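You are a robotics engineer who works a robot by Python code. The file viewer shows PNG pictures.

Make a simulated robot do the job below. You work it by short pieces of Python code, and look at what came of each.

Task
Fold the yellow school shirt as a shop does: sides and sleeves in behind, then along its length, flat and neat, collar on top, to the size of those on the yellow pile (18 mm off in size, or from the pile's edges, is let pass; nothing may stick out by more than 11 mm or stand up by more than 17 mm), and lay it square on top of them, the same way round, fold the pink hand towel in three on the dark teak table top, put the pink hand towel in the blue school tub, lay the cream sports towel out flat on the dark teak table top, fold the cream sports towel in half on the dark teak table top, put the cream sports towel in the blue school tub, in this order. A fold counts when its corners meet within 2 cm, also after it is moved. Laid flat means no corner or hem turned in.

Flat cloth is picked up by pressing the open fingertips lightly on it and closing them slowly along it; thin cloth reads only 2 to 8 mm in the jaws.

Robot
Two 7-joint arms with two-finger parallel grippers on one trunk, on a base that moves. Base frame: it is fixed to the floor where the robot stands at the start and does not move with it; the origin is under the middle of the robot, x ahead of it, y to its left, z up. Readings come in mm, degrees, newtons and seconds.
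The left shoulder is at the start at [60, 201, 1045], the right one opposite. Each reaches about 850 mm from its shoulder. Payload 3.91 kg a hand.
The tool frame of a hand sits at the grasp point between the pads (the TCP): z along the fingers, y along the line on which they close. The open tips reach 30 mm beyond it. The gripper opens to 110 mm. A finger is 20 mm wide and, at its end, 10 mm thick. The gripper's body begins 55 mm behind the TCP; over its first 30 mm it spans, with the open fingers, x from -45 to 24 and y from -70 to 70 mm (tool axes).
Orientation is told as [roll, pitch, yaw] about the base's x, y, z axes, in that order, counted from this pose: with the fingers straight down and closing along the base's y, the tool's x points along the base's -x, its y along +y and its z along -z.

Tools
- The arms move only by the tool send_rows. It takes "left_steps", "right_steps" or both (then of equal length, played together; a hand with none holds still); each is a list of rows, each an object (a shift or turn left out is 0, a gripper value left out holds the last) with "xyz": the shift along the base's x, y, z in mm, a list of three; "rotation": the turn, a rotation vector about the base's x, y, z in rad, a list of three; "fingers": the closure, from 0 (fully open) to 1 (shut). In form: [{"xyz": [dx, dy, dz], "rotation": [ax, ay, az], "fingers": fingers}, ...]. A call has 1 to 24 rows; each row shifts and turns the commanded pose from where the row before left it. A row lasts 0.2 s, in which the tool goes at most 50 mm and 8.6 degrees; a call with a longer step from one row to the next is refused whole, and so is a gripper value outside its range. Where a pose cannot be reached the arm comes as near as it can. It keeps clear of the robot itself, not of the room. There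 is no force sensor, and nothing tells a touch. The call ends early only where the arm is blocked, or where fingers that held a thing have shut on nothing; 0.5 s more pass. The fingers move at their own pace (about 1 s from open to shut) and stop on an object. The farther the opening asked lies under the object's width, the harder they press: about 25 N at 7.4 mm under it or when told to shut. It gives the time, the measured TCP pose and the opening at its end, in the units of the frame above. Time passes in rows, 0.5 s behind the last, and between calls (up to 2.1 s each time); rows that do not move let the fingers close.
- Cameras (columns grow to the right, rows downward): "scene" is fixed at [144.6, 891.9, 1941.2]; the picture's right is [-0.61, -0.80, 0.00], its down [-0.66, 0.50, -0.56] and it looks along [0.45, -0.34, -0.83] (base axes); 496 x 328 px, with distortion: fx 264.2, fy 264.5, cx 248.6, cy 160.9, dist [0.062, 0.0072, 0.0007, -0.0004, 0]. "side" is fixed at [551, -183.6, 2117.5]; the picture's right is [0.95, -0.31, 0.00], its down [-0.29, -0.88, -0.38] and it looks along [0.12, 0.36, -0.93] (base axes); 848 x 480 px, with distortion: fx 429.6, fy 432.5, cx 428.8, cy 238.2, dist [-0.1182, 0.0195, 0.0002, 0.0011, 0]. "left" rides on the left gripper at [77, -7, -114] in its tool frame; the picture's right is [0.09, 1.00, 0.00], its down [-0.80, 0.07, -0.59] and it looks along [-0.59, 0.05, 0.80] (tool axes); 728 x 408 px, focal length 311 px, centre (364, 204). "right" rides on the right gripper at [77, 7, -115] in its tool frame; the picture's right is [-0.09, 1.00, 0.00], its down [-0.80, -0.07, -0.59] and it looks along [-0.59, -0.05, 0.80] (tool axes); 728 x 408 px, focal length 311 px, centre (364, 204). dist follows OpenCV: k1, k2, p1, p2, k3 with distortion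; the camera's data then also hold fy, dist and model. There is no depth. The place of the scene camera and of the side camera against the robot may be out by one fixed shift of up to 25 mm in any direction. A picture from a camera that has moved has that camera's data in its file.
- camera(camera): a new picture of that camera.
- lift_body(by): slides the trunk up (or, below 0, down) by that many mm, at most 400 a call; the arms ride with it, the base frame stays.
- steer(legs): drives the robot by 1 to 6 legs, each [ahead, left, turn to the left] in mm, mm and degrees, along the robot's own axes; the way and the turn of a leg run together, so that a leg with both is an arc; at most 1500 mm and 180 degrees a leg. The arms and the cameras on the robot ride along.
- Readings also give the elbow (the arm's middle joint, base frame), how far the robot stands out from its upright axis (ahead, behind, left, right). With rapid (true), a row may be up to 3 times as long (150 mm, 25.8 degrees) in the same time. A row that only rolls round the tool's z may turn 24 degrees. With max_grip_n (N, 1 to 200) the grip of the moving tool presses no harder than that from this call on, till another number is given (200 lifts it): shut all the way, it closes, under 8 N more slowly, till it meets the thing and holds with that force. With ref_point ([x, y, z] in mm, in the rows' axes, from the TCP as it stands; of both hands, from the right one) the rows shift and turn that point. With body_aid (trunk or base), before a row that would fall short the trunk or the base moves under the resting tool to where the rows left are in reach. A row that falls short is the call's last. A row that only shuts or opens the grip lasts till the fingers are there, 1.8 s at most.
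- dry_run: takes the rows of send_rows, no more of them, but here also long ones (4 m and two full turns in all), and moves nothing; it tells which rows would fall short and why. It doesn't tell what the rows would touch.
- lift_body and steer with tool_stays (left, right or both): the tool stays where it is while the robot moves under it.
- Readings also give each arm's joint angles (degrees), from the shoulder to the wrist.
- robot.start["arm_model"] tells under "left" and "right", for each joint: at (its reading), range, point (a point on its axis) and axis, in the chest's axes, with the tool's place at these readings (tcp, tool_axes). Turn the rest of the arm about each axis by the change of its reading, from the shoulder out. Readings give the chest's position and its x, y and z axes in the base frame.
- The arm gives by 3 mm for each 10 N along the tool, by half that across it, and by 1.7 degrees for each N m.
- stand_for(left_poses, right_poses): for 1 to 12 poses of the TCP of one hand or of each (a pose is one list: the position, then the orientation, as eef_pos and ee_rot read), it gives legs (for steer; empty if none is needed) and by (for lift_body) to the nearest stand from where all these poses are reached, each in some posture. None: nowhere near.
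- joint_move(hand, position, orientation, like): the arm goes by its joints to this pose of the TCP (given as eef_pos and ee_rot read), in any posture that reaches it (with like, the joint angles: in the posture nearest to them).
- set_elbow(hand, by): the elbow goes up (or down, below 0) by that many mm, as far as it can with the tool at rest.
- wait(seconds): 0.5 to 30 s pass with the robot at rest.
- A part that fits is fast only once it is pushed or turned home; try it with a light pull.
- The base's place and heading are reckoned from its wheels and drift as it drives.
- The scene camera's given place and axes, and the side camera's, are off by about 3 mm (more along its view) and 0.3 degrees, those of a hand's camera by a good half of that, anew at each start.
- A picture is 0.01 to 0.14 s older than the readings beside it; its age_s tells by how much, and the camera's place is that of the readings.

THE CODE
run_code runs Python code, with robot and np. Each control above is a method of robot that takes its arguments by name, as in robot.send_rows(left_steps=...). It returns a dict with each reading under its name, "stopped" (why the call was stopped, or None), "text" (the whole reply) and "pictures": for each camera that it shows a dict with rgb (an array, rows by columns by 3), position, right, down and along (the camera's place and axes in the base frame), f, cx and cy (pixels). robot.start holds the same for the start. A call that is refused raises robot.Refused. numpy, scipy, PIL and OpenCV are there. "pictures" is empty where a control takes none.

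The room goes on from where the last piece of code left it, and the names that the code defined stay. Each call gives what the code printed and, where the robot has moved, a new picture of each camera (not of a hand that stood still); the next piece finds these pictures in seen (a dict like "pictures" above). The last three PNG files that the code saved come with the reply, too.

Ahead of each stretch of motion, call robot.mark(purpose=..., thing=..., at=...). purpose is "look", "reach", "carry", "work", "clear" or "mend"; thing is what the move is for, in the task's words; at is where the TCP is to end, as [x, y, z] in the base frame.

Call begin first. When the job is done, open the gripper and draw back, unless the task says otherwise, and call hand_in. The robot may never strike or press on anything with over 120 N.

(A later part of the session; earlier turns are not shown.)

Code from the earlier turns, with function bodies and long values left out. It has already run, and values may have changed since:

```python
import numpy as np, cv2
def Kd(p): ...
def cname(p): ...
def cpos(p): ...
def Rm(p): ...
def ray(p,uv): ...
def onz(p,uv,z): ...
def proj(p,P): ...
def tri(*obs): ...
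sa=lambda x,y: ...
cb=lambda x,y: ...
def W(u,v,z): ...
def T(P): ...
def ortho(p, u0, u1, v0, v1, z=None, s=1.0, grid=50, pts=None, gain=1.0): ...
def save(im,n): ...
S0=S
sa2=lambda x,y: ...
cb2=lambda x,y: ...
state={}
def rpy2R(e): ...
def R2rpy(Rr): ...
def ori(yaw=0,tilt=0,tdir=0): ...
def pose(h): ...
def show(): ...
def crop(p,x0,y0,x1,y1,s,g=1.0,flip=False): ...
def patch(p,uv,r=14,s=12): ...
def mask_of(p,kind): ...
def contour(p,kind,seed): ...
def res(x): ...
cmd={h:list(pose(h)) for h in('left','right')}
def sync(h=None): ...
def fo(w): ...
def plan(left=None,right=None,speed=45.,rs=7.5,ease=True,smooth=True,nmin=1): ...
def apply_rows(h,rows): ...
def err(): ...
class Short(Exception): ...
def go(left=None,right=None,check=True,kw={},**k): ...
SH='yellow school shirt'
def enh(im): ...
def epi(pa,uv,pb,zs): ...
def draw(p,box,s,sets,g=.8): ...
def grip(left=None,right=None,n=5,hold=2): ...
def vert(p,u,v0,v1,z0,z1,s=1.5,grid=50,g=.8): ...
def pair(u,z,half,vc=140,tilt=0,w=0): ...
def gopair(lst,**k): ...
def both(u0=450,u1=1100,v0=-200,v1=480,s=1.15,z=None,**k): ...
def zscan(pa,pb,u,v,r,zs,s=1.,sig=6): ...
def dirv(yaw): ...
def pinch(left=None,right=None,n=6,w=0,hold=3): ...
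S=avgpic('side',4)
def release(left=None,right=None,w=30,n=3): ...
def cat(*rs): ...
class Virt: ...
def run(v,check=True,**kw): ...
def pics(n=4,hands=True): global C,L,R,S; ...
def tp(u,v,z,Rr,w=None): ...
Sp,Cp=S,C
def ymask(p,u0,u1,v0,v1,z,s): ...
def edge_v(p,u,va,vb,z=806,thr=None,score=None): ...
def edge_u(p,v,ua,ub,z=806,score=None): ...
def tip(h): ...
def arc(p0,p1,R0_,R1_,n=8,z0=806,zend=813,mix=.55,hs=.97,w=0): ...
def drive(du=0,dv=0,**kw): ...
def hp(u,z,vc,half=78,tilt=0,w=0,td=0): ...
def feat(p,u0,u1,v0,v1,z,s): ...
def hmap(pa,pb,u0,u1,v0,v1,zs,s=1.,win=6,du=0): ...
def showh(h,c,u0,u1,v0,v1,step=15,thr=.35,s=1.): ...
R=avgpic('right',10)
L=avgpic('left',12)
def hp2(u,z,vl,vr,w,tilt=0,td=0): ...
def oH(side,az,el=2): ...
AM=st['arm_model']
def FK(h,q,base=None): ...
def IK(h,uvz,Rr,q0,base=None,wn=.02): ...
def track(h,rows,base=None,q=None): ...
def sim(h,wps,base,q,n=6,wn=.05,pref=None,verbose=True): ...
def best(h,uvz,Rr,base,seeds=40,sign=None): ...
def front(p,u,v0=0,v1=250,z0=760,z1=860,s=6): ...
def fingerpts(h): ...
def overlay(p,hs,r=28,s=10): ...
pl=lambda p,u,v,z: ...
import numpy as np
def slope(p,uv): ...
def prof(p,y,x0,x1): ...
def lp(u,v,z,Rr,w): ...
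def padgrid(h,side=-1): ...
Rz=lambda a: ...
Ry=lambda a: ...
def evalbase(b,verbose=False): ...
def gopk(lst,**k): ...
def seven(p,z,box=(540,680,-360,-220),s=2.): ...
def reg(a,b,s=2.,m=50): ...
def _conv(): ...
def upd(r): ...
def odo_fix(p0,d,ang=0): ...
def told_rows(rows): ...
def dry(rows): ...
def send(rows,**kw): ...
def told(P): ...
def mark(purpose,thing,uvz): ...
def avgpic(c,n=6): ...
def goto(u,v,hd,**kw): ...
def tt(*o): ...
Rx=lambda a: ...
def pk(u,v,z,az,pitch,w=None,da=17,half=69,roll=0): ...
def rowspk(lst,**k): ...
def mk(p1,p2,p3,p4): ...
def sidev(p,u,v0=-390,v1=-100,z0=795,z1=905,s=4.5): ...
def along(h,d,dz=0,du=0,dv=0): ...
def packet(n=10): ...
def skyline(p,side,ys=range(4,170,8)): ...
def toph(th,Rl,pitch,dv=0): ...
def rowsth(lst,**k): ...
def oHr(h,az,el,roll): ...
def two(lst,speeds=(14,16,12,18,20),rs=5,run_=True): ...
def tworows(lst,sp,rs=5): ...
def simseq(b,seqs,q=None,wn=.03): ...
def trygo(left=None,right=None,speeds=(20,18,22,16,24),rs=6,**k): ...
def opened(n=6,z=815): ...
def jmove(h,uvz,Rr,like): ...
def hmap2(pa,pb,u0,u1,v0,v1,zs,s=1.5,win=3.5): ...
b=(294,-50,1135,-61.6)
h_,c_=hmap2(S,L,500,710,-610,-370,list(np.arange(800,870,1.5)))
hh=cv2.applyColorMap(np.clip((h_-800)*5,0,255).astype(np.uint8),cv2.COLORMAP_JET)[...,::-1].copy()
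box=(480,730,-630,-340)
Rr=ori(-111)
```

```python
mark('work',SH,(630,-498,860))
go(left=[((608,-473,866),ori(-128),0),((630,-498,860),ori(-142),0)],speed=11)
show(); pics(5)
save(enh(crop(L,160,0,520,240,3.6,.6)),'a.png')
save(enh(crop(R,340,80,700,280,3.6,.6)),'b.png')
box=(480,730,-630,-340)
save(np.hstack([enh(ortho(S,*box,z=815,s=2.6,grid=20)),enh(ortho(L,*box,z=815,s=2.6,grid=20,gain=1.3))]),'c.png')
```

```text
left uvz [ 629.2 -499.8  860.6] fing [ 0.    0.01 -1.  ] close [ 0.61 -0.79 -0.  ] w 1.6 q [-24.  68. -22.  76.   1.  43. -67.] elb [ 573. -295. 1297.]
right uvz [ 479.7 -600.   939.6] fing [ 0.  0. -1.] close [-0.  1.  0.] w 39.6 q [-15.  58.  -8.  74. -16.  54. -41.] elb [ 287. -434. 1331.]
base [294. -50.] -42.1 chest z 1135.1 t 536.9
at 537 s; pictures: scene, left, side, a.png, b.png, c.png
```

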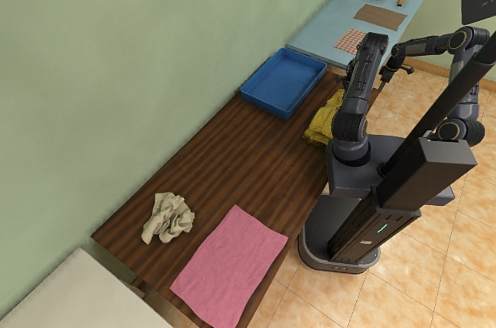

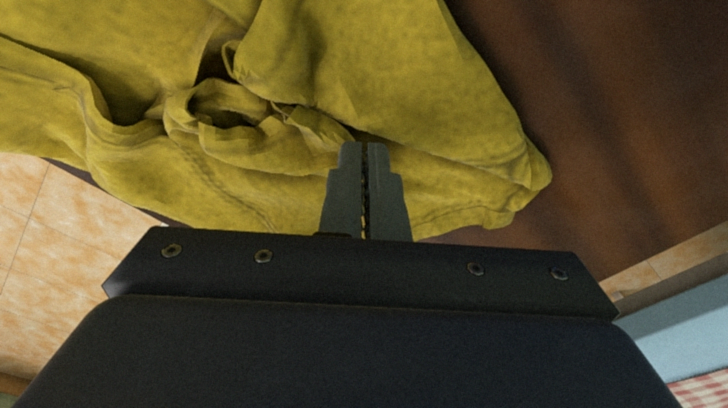

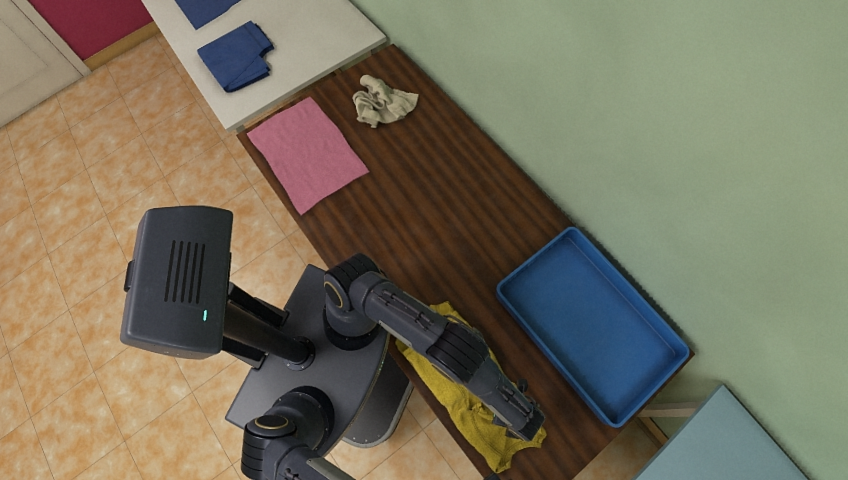

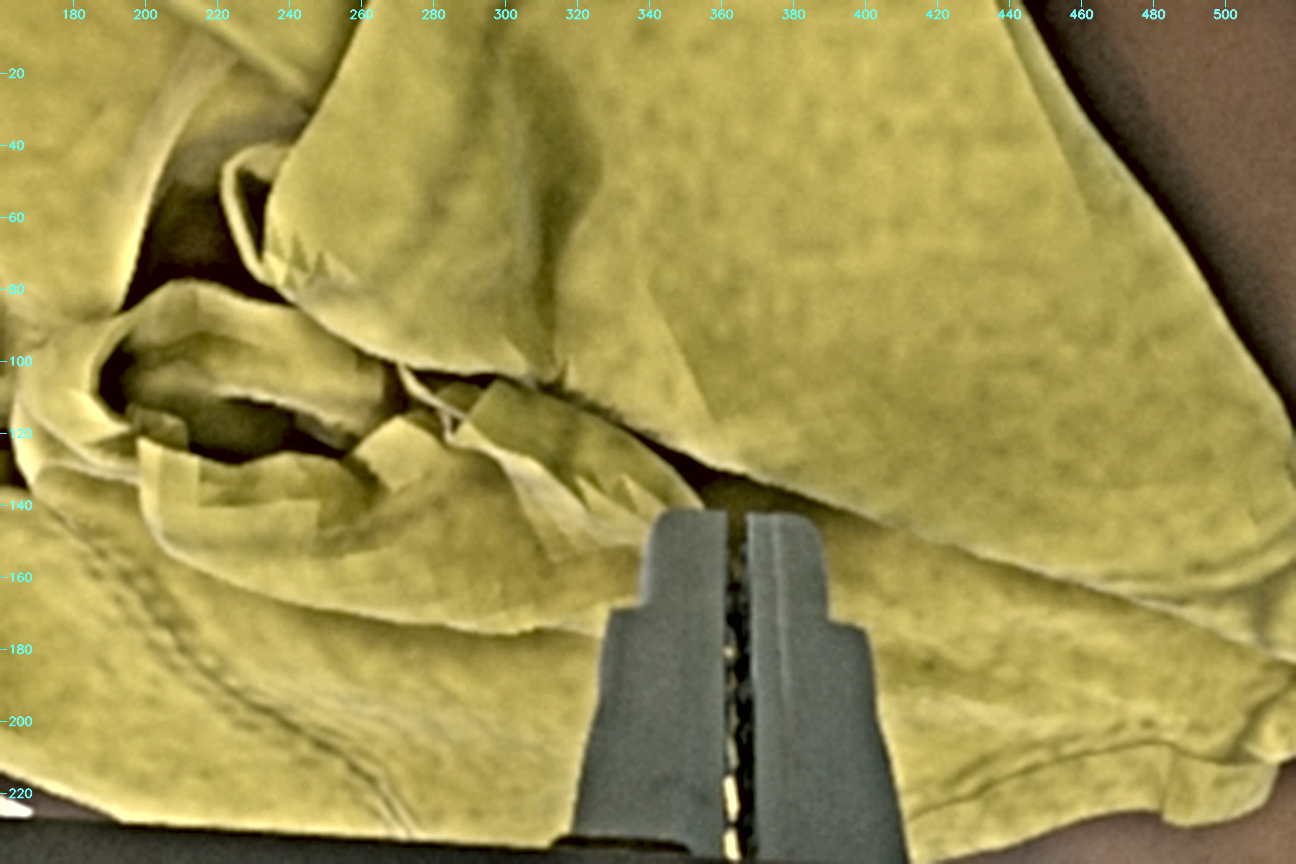

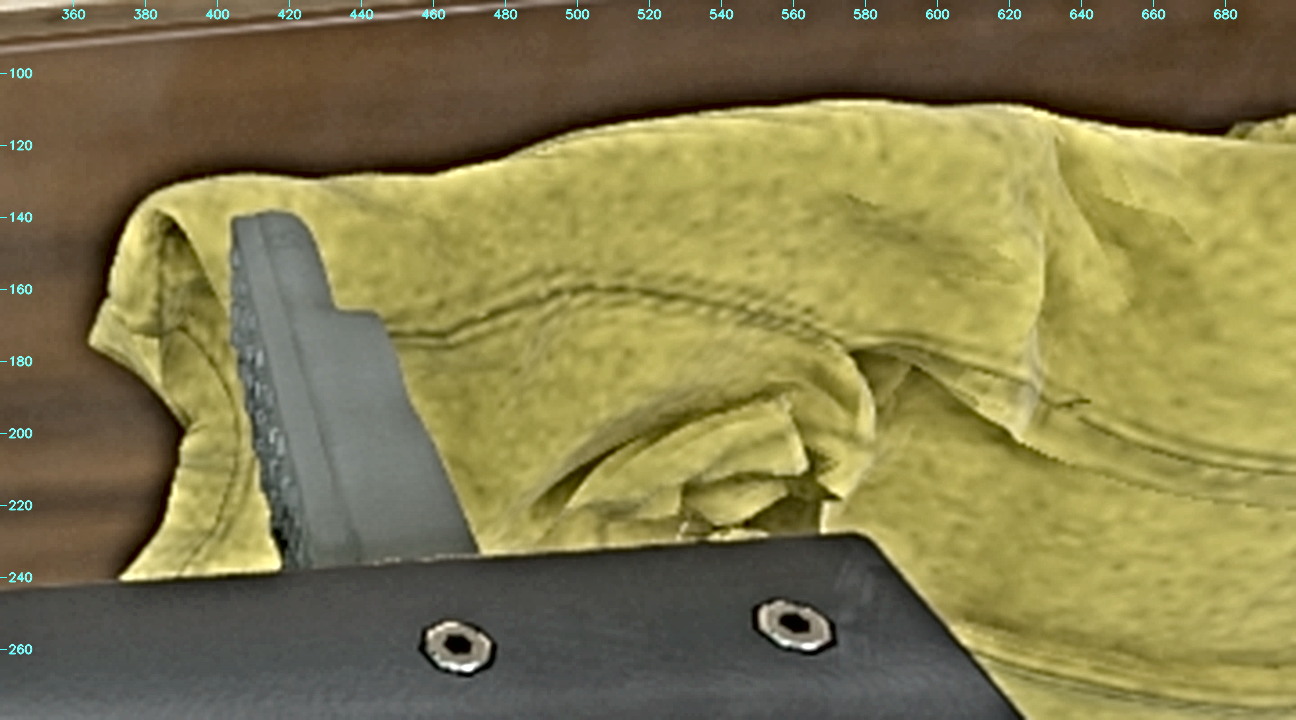

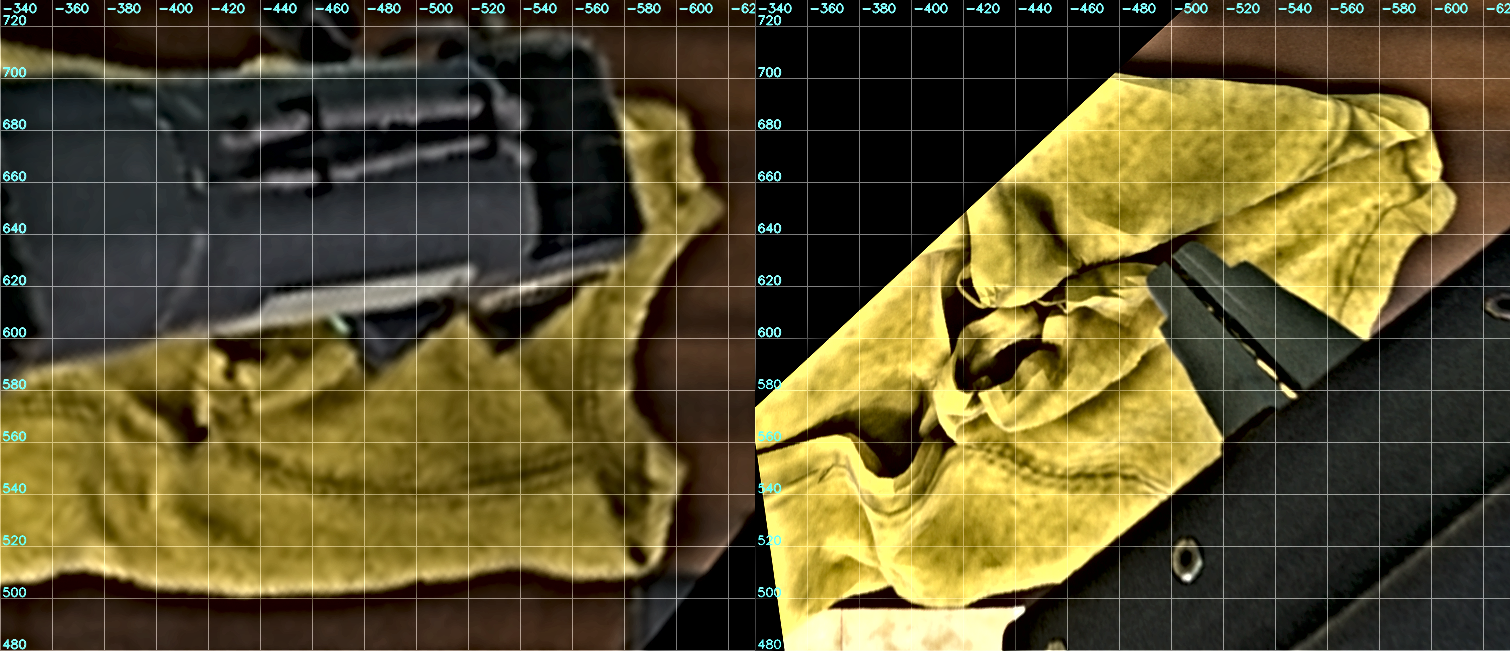

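```python
save(enh(ortho(S0,440,1150,-150,560,z=804,s=1.5,grid=50)),'a.png')
```

```text
at 537 s; pictures: a.png
```

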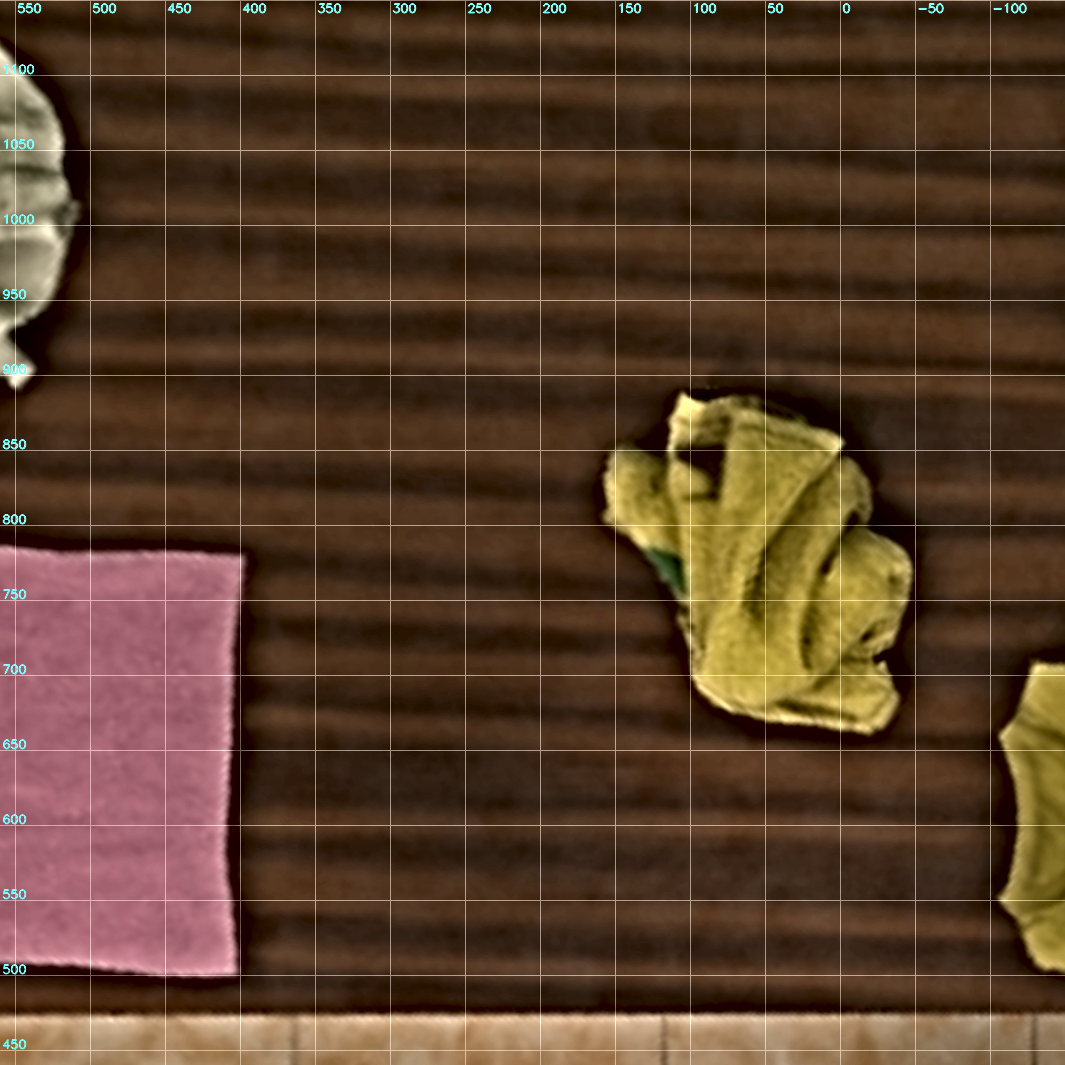

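```python
ks=[k for k,v in globals().items() if isinstance(v,dict) and 'rgb' in v]
print([(k,globals()[k]['rgb'].shape) for k in ks])
ims=[]
for k in ks:
    p=globals()[k]
    if p['rgb'].shape[1]==848:
        im=ortho(p,440,1150,-450,450,z=804,s=.45,grid=0); cv2.putText(im,k,(5,20),0,.7,(0,255,255),2); ims.append(im)
while len(ims)%3: ims.append(np.zeros_like(ims[0]))
save(np.vstack([np.hstack(ims[i:i+3]) for i in range(0,len(ims),3)]),'a.png')
```

```text
[('p', (480, 848, 3)), ('S', (480, 848, 3)), ('C', (328, 496, 3)), ('L', (408, 728, 3)), ('R', (408, 728, 3)), ('S0', (480, 848, 3)), ('C0', (328, 496, 3)), ('R0', (408, 728, 3)), ('L0', (408, 728, 3)), ('R1', (408, 728, 3)), ('L1', (408, 728, 3)), ('R2', (408, 728, 3)), ('L2', (408, 728, 3)), ('R3', (408, 728, 3)), ('L3', (408, 728, 3)), ('S3', (480, 848, 3)), ('C3', (328, 496, 3)), ('pa', (408, 728, 3)), ('pb', (408, 728, 3)), ('R4', (408, 728, 3)), ('L4', (408, 728, 3)), ('S4', (480, 848, 3)), ('C4', (328, 496, 3)), ('R5', (408, 728, 3)), ('L5', (408, 728, 3)), ('La', (408, 728, 3)), ('Lb', (408, 728, 3)), ('Sp', (480, 848, 3)), ('Cp', (328, 496, 3)), ('L6', (408, 728, 3)), ('L7', (408, 728, 3)), ('R8', (408, 728, 3)), ('L8', (408, 728, 3)), ('Rb', (408, 728, 3)), ('L9', (408, 728, 3)), ('R9', (408, 728, 3)), ('Ra', (408, 728, 3)), ('Spile', (480, 848, 3)), ('Lk', (408, 728, 3)), ('Rk', (408, 728, 3))]
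at 537 s; pictures: a.png
```

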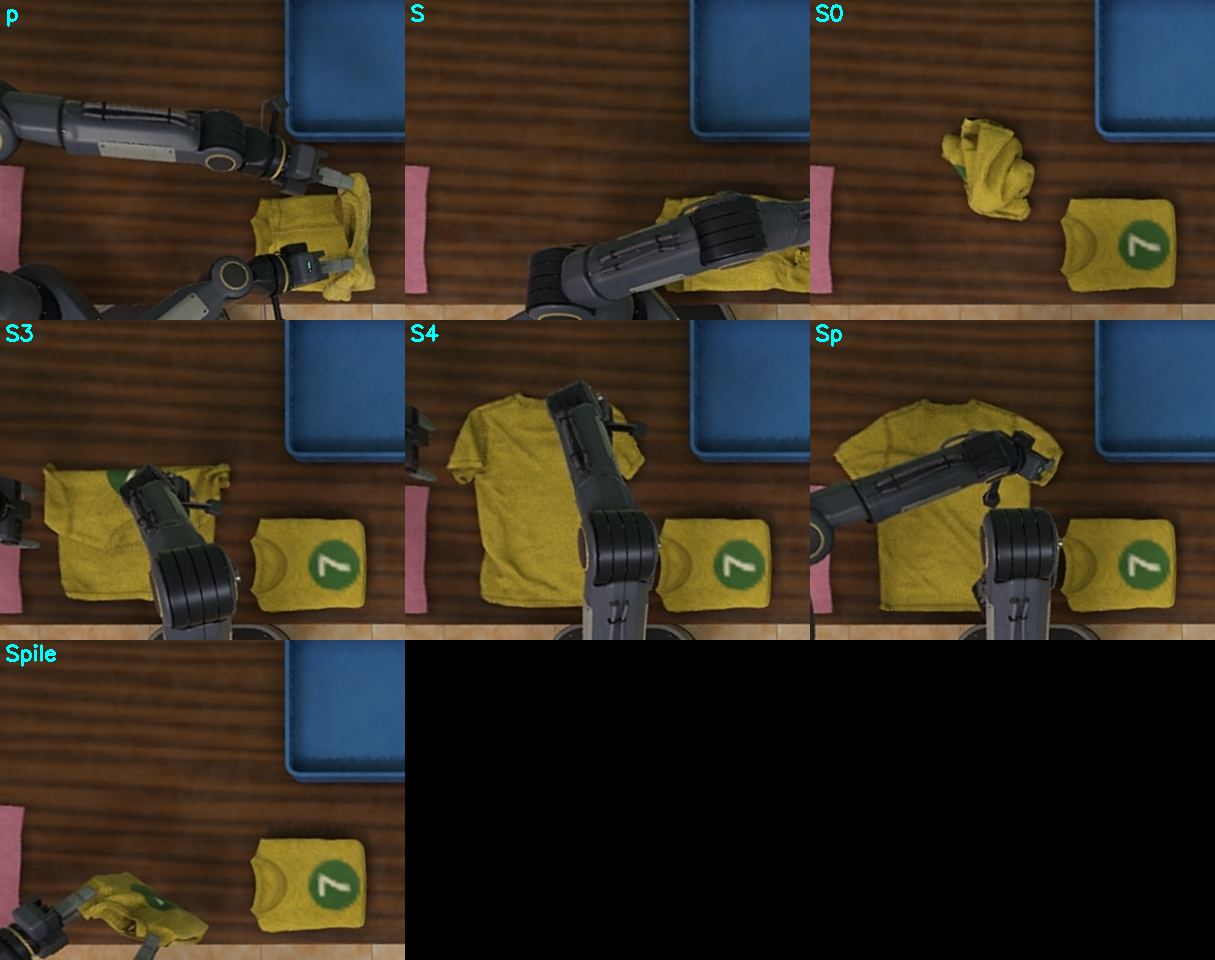

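```python
save(np.vstack([enh(ortho(Sp,700,1000,-150,430,z=804,s=2,grid=20)),enh(ortho(Cp,700,1000,-150,430,z=804,s=2,grid=20))]),'a.png')
```

```text
at 537 s; pictures: a.png
```

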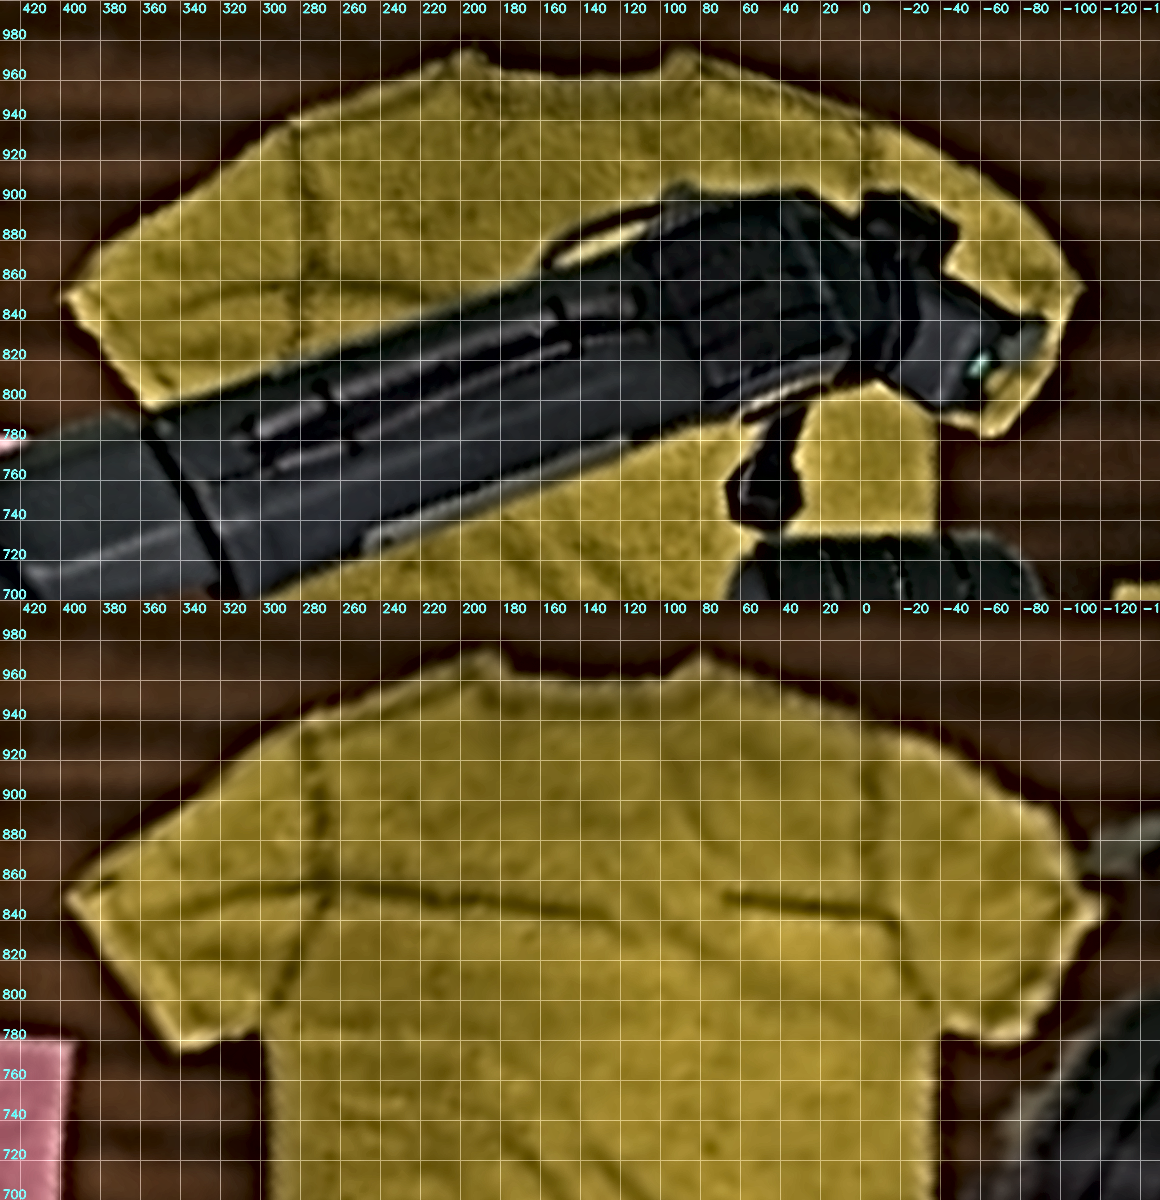

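```python
mark('work',SH,(616,-498,905))
go(left=[((626,-499,884),ori(-145),0),((615,-499,905),ori(-148),0)],speed=14)
show(); pics(5)
save(enh(crop(L,160,0,520,240,3.6,.6)),'a.png')
save(enh(crop(R,340,80,700,280,3.6,.6)),'b.png')
```

```text
left uvz [ 614.1 -500.7  906.2] fing [ 0.    0.01 -1.  ] close [ 0.53 -0.85 -0.01] w 1.6 q [-27.  63. -21.  78.  -1.  47. -70.] elb [ 565. -277. 1327.]
right uvz [ 479.8 -600.1  939.6] fing [ 0.  0. -1.] close [-0.  1.  0.] w 39.6 q [-15.  58.  -8.  74. -16.  54. -41.] elb [ 287. -434. 1331.]
base [294. -50.] -42.1 chest z 1135.0 t 538.2
at 538 s; pictures: scene, left, side, a.png, b.png
```

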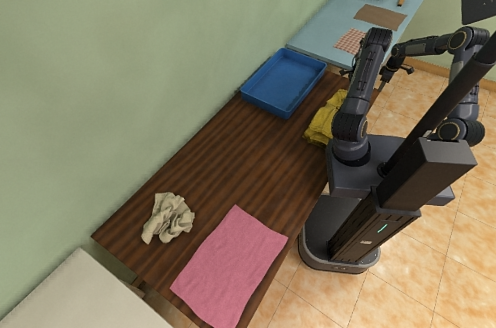

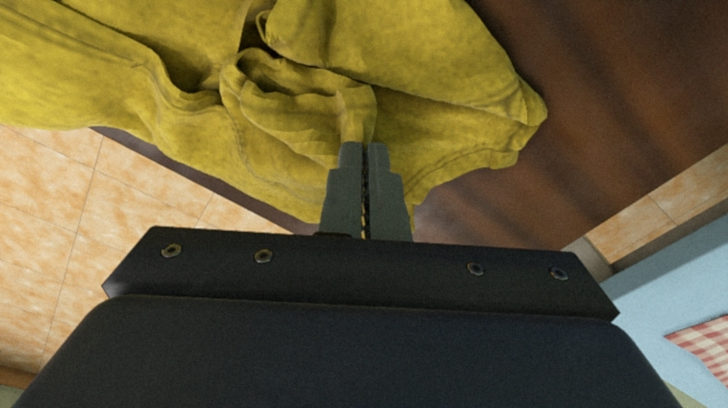

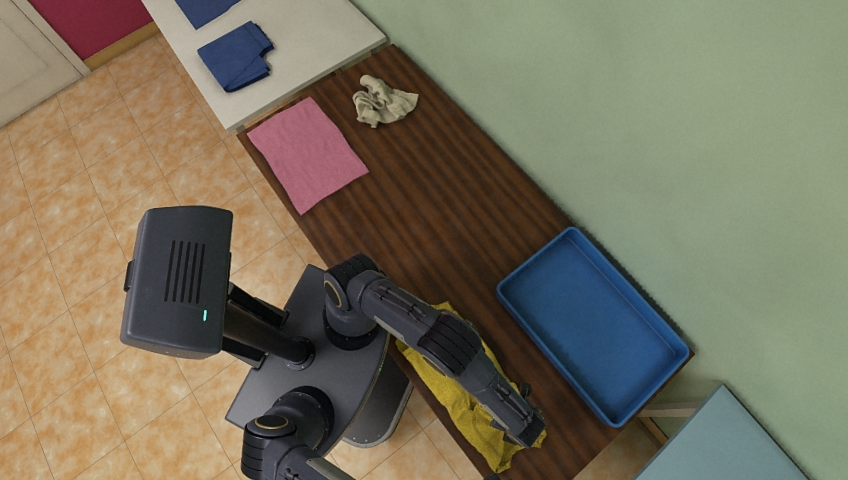

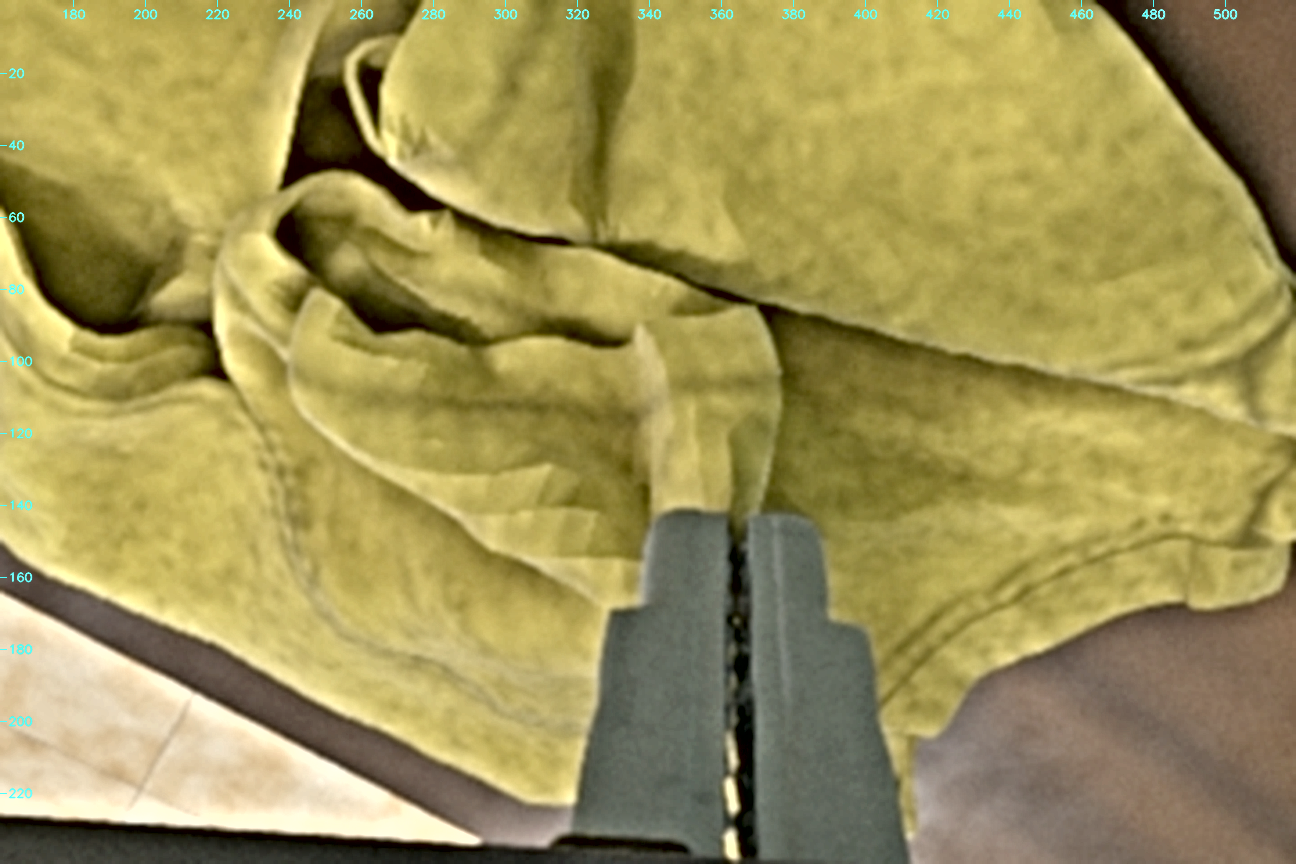

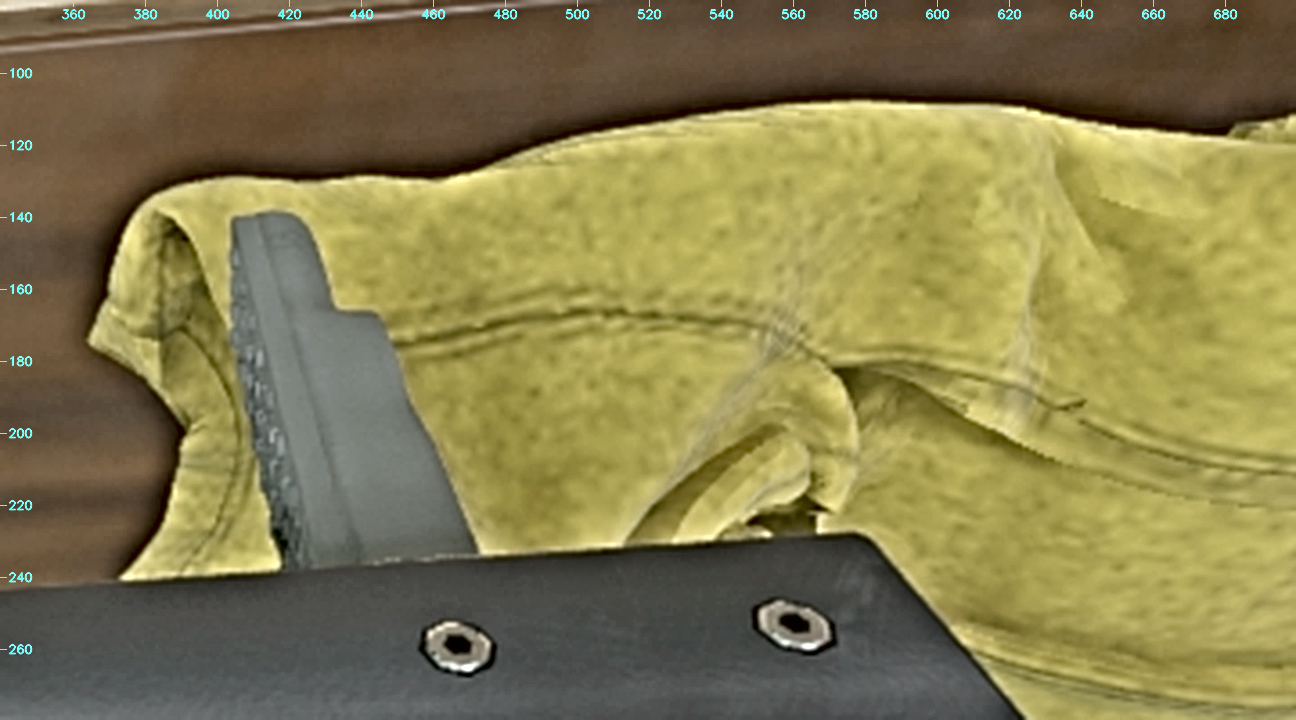

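```python
Ra_=ori(-146,10,126);Rb_=ori(-145,20,126)
mark('work',SH,(640,-512,852))
go(left=[tp(635,-503,852,Ra_,0),tp(638,-505,824,Rb_,0)],speed=11)
show(); pics(5)
save(enh(crop(L,160,0,520,240,3.6,.6)),'a.png')
save(enh(crop(R,340,80,700,280,3.6,.6)),'b.png')
```

```text
left uvz [ 643.  -514.9  853.3] fing [-0.2   0.28 -0.94] close [ 0.54 -0.77 -0.34] w 1.6 q [-13.  80. -16.  46.   2.  76. -74.] elb [ 609. -316. 1216.]
right uvz [ 479.7 -600.   939.7] fing [ 0.  0. -1.] close [-0.  1.  0.] w 39.6 q [-15.  58.  -8.  74. -16.  54. -41.] elb [ 287. -434. 1331.]
base [294. -50.] -42.1 chest z 1135.1 t 540.4
at 540 s; pictures: scene, left, side, a.png, b.png
```

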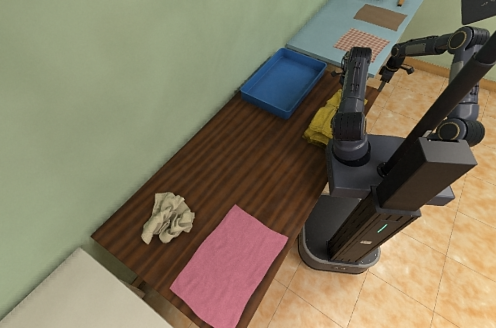

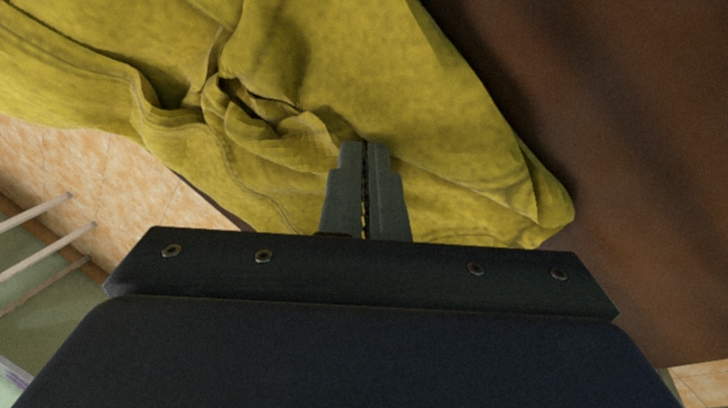

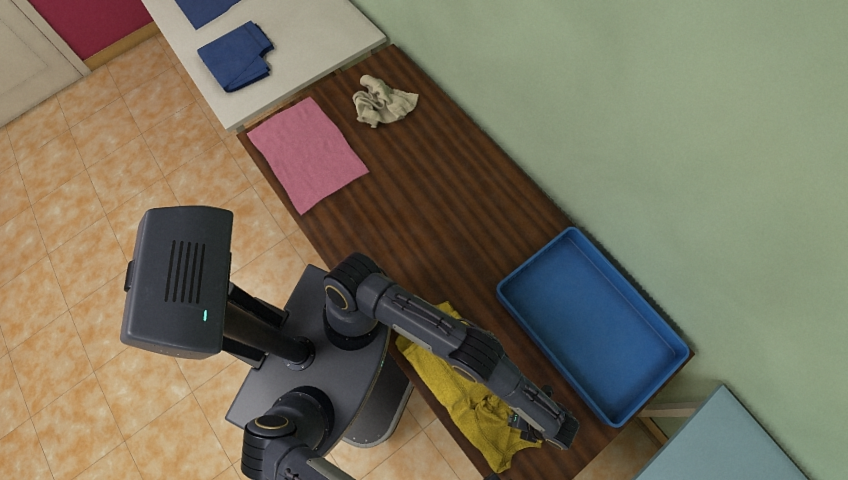

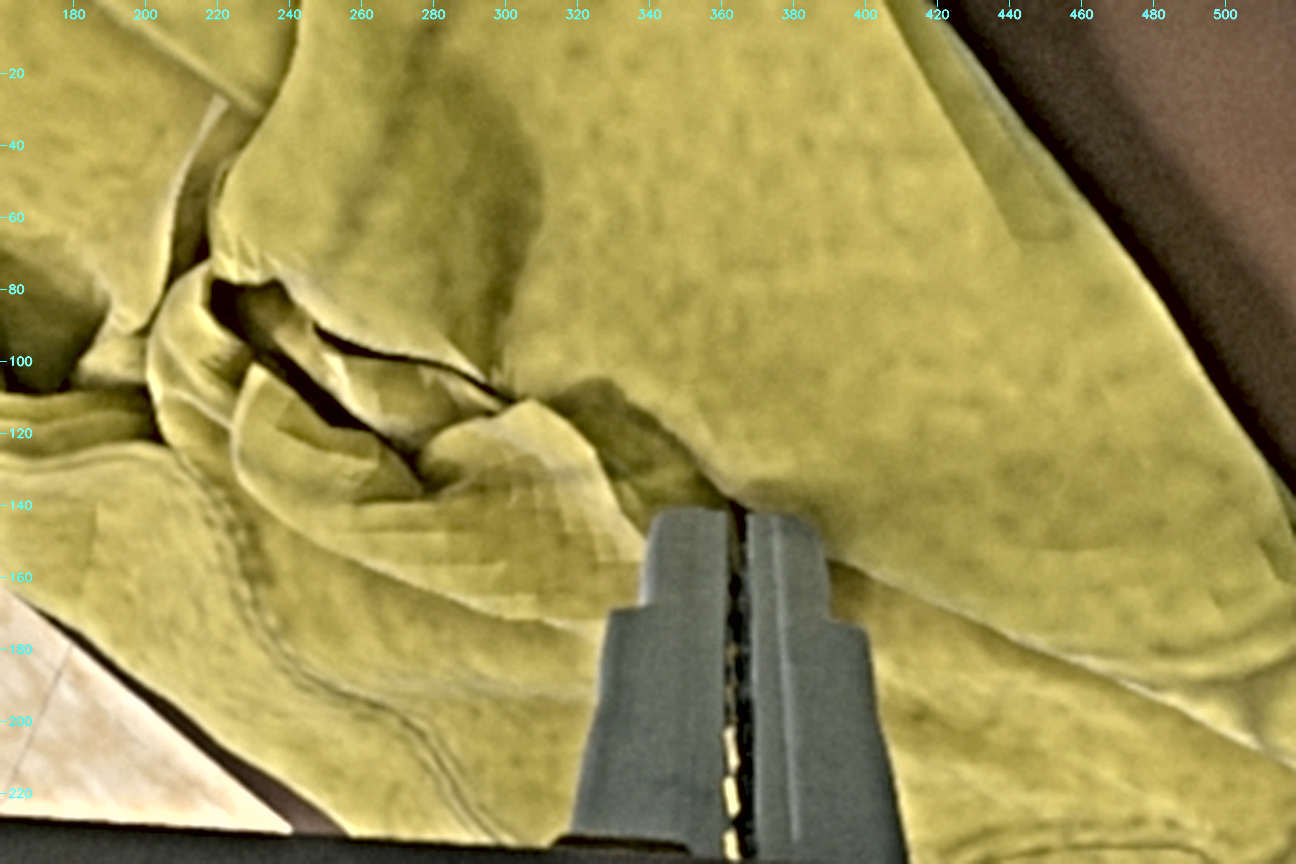

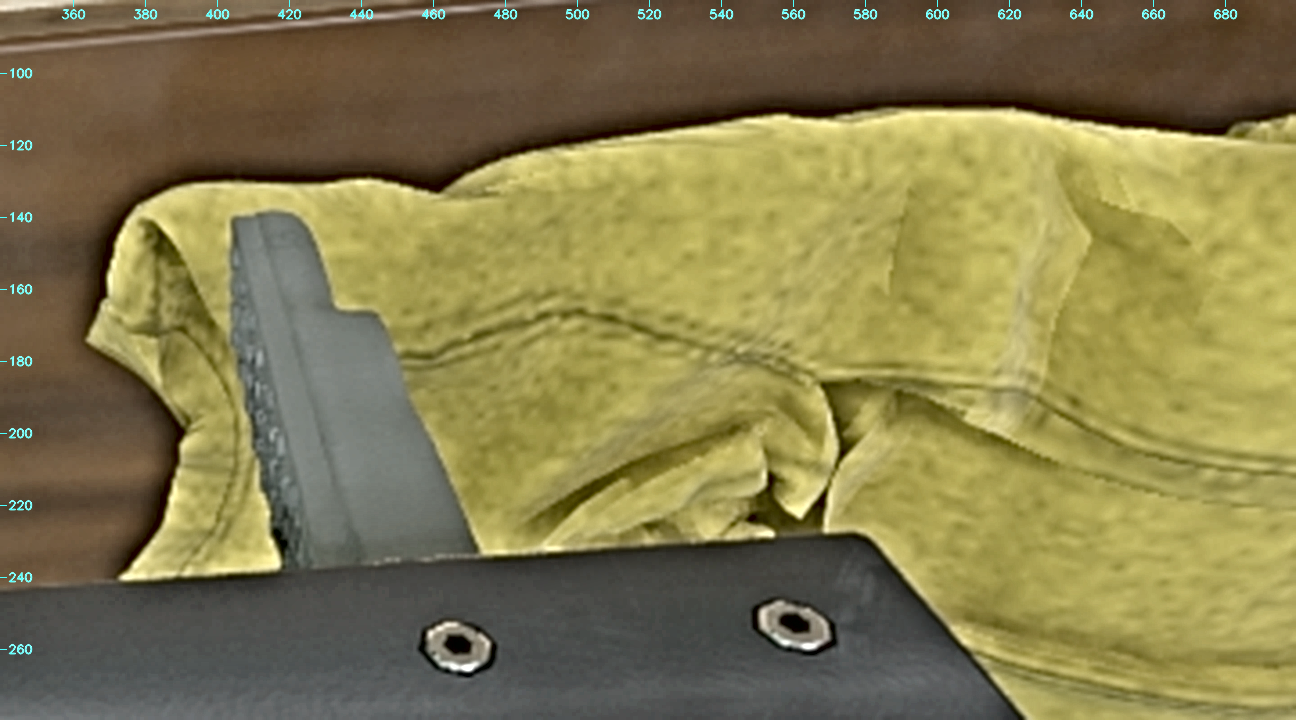

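```python
Lprev=L
mark('clear',SH,(668,-530,915))
with Virt() as v:
    v.add(release(left=(-3,0,1),w=20,n=3))
    v.add(plan(left=[tp(642,-512,850,ori(-150,14,126),26),((668,-530,915),ori(-165),34)],speed=22))
run(v)
show(); pics(6)
save(enh(crop(L,120,0,520,240,3.4,.6)),'a.png')
box=(480,730,-630,-340)
save(np.hstack([enh(ortho(S,*box,z=818,s=2.6,grid=20)),enh(ortho(L,*box,z=818,s=2.6,grid=20,gain=1.3))]),'b.png')
```

```text
left uvz [ 667.6 -531.7  915.8] fing [ 0.    0.01 -1.  ] close [ 0.26 -0.97 -0.01] w 32.5 q [-19.  65. -18.  65.  -5.  55. -90.] elb [ 601. -283. 1302.]
right uvz [ 479.9 -600.2  939.5] fing [ 0.  0. -1.] close [-0.  1.  0.] w 39.6 q [-15.  58.  -8.  74. -16.  54. -41.] elb [ 287. -434. 1331.]
base [294. -50.] -42.1 chest z 1135.0 t 542.4
at 542 s; pictures: scene, left, side, a.png, b.png
```

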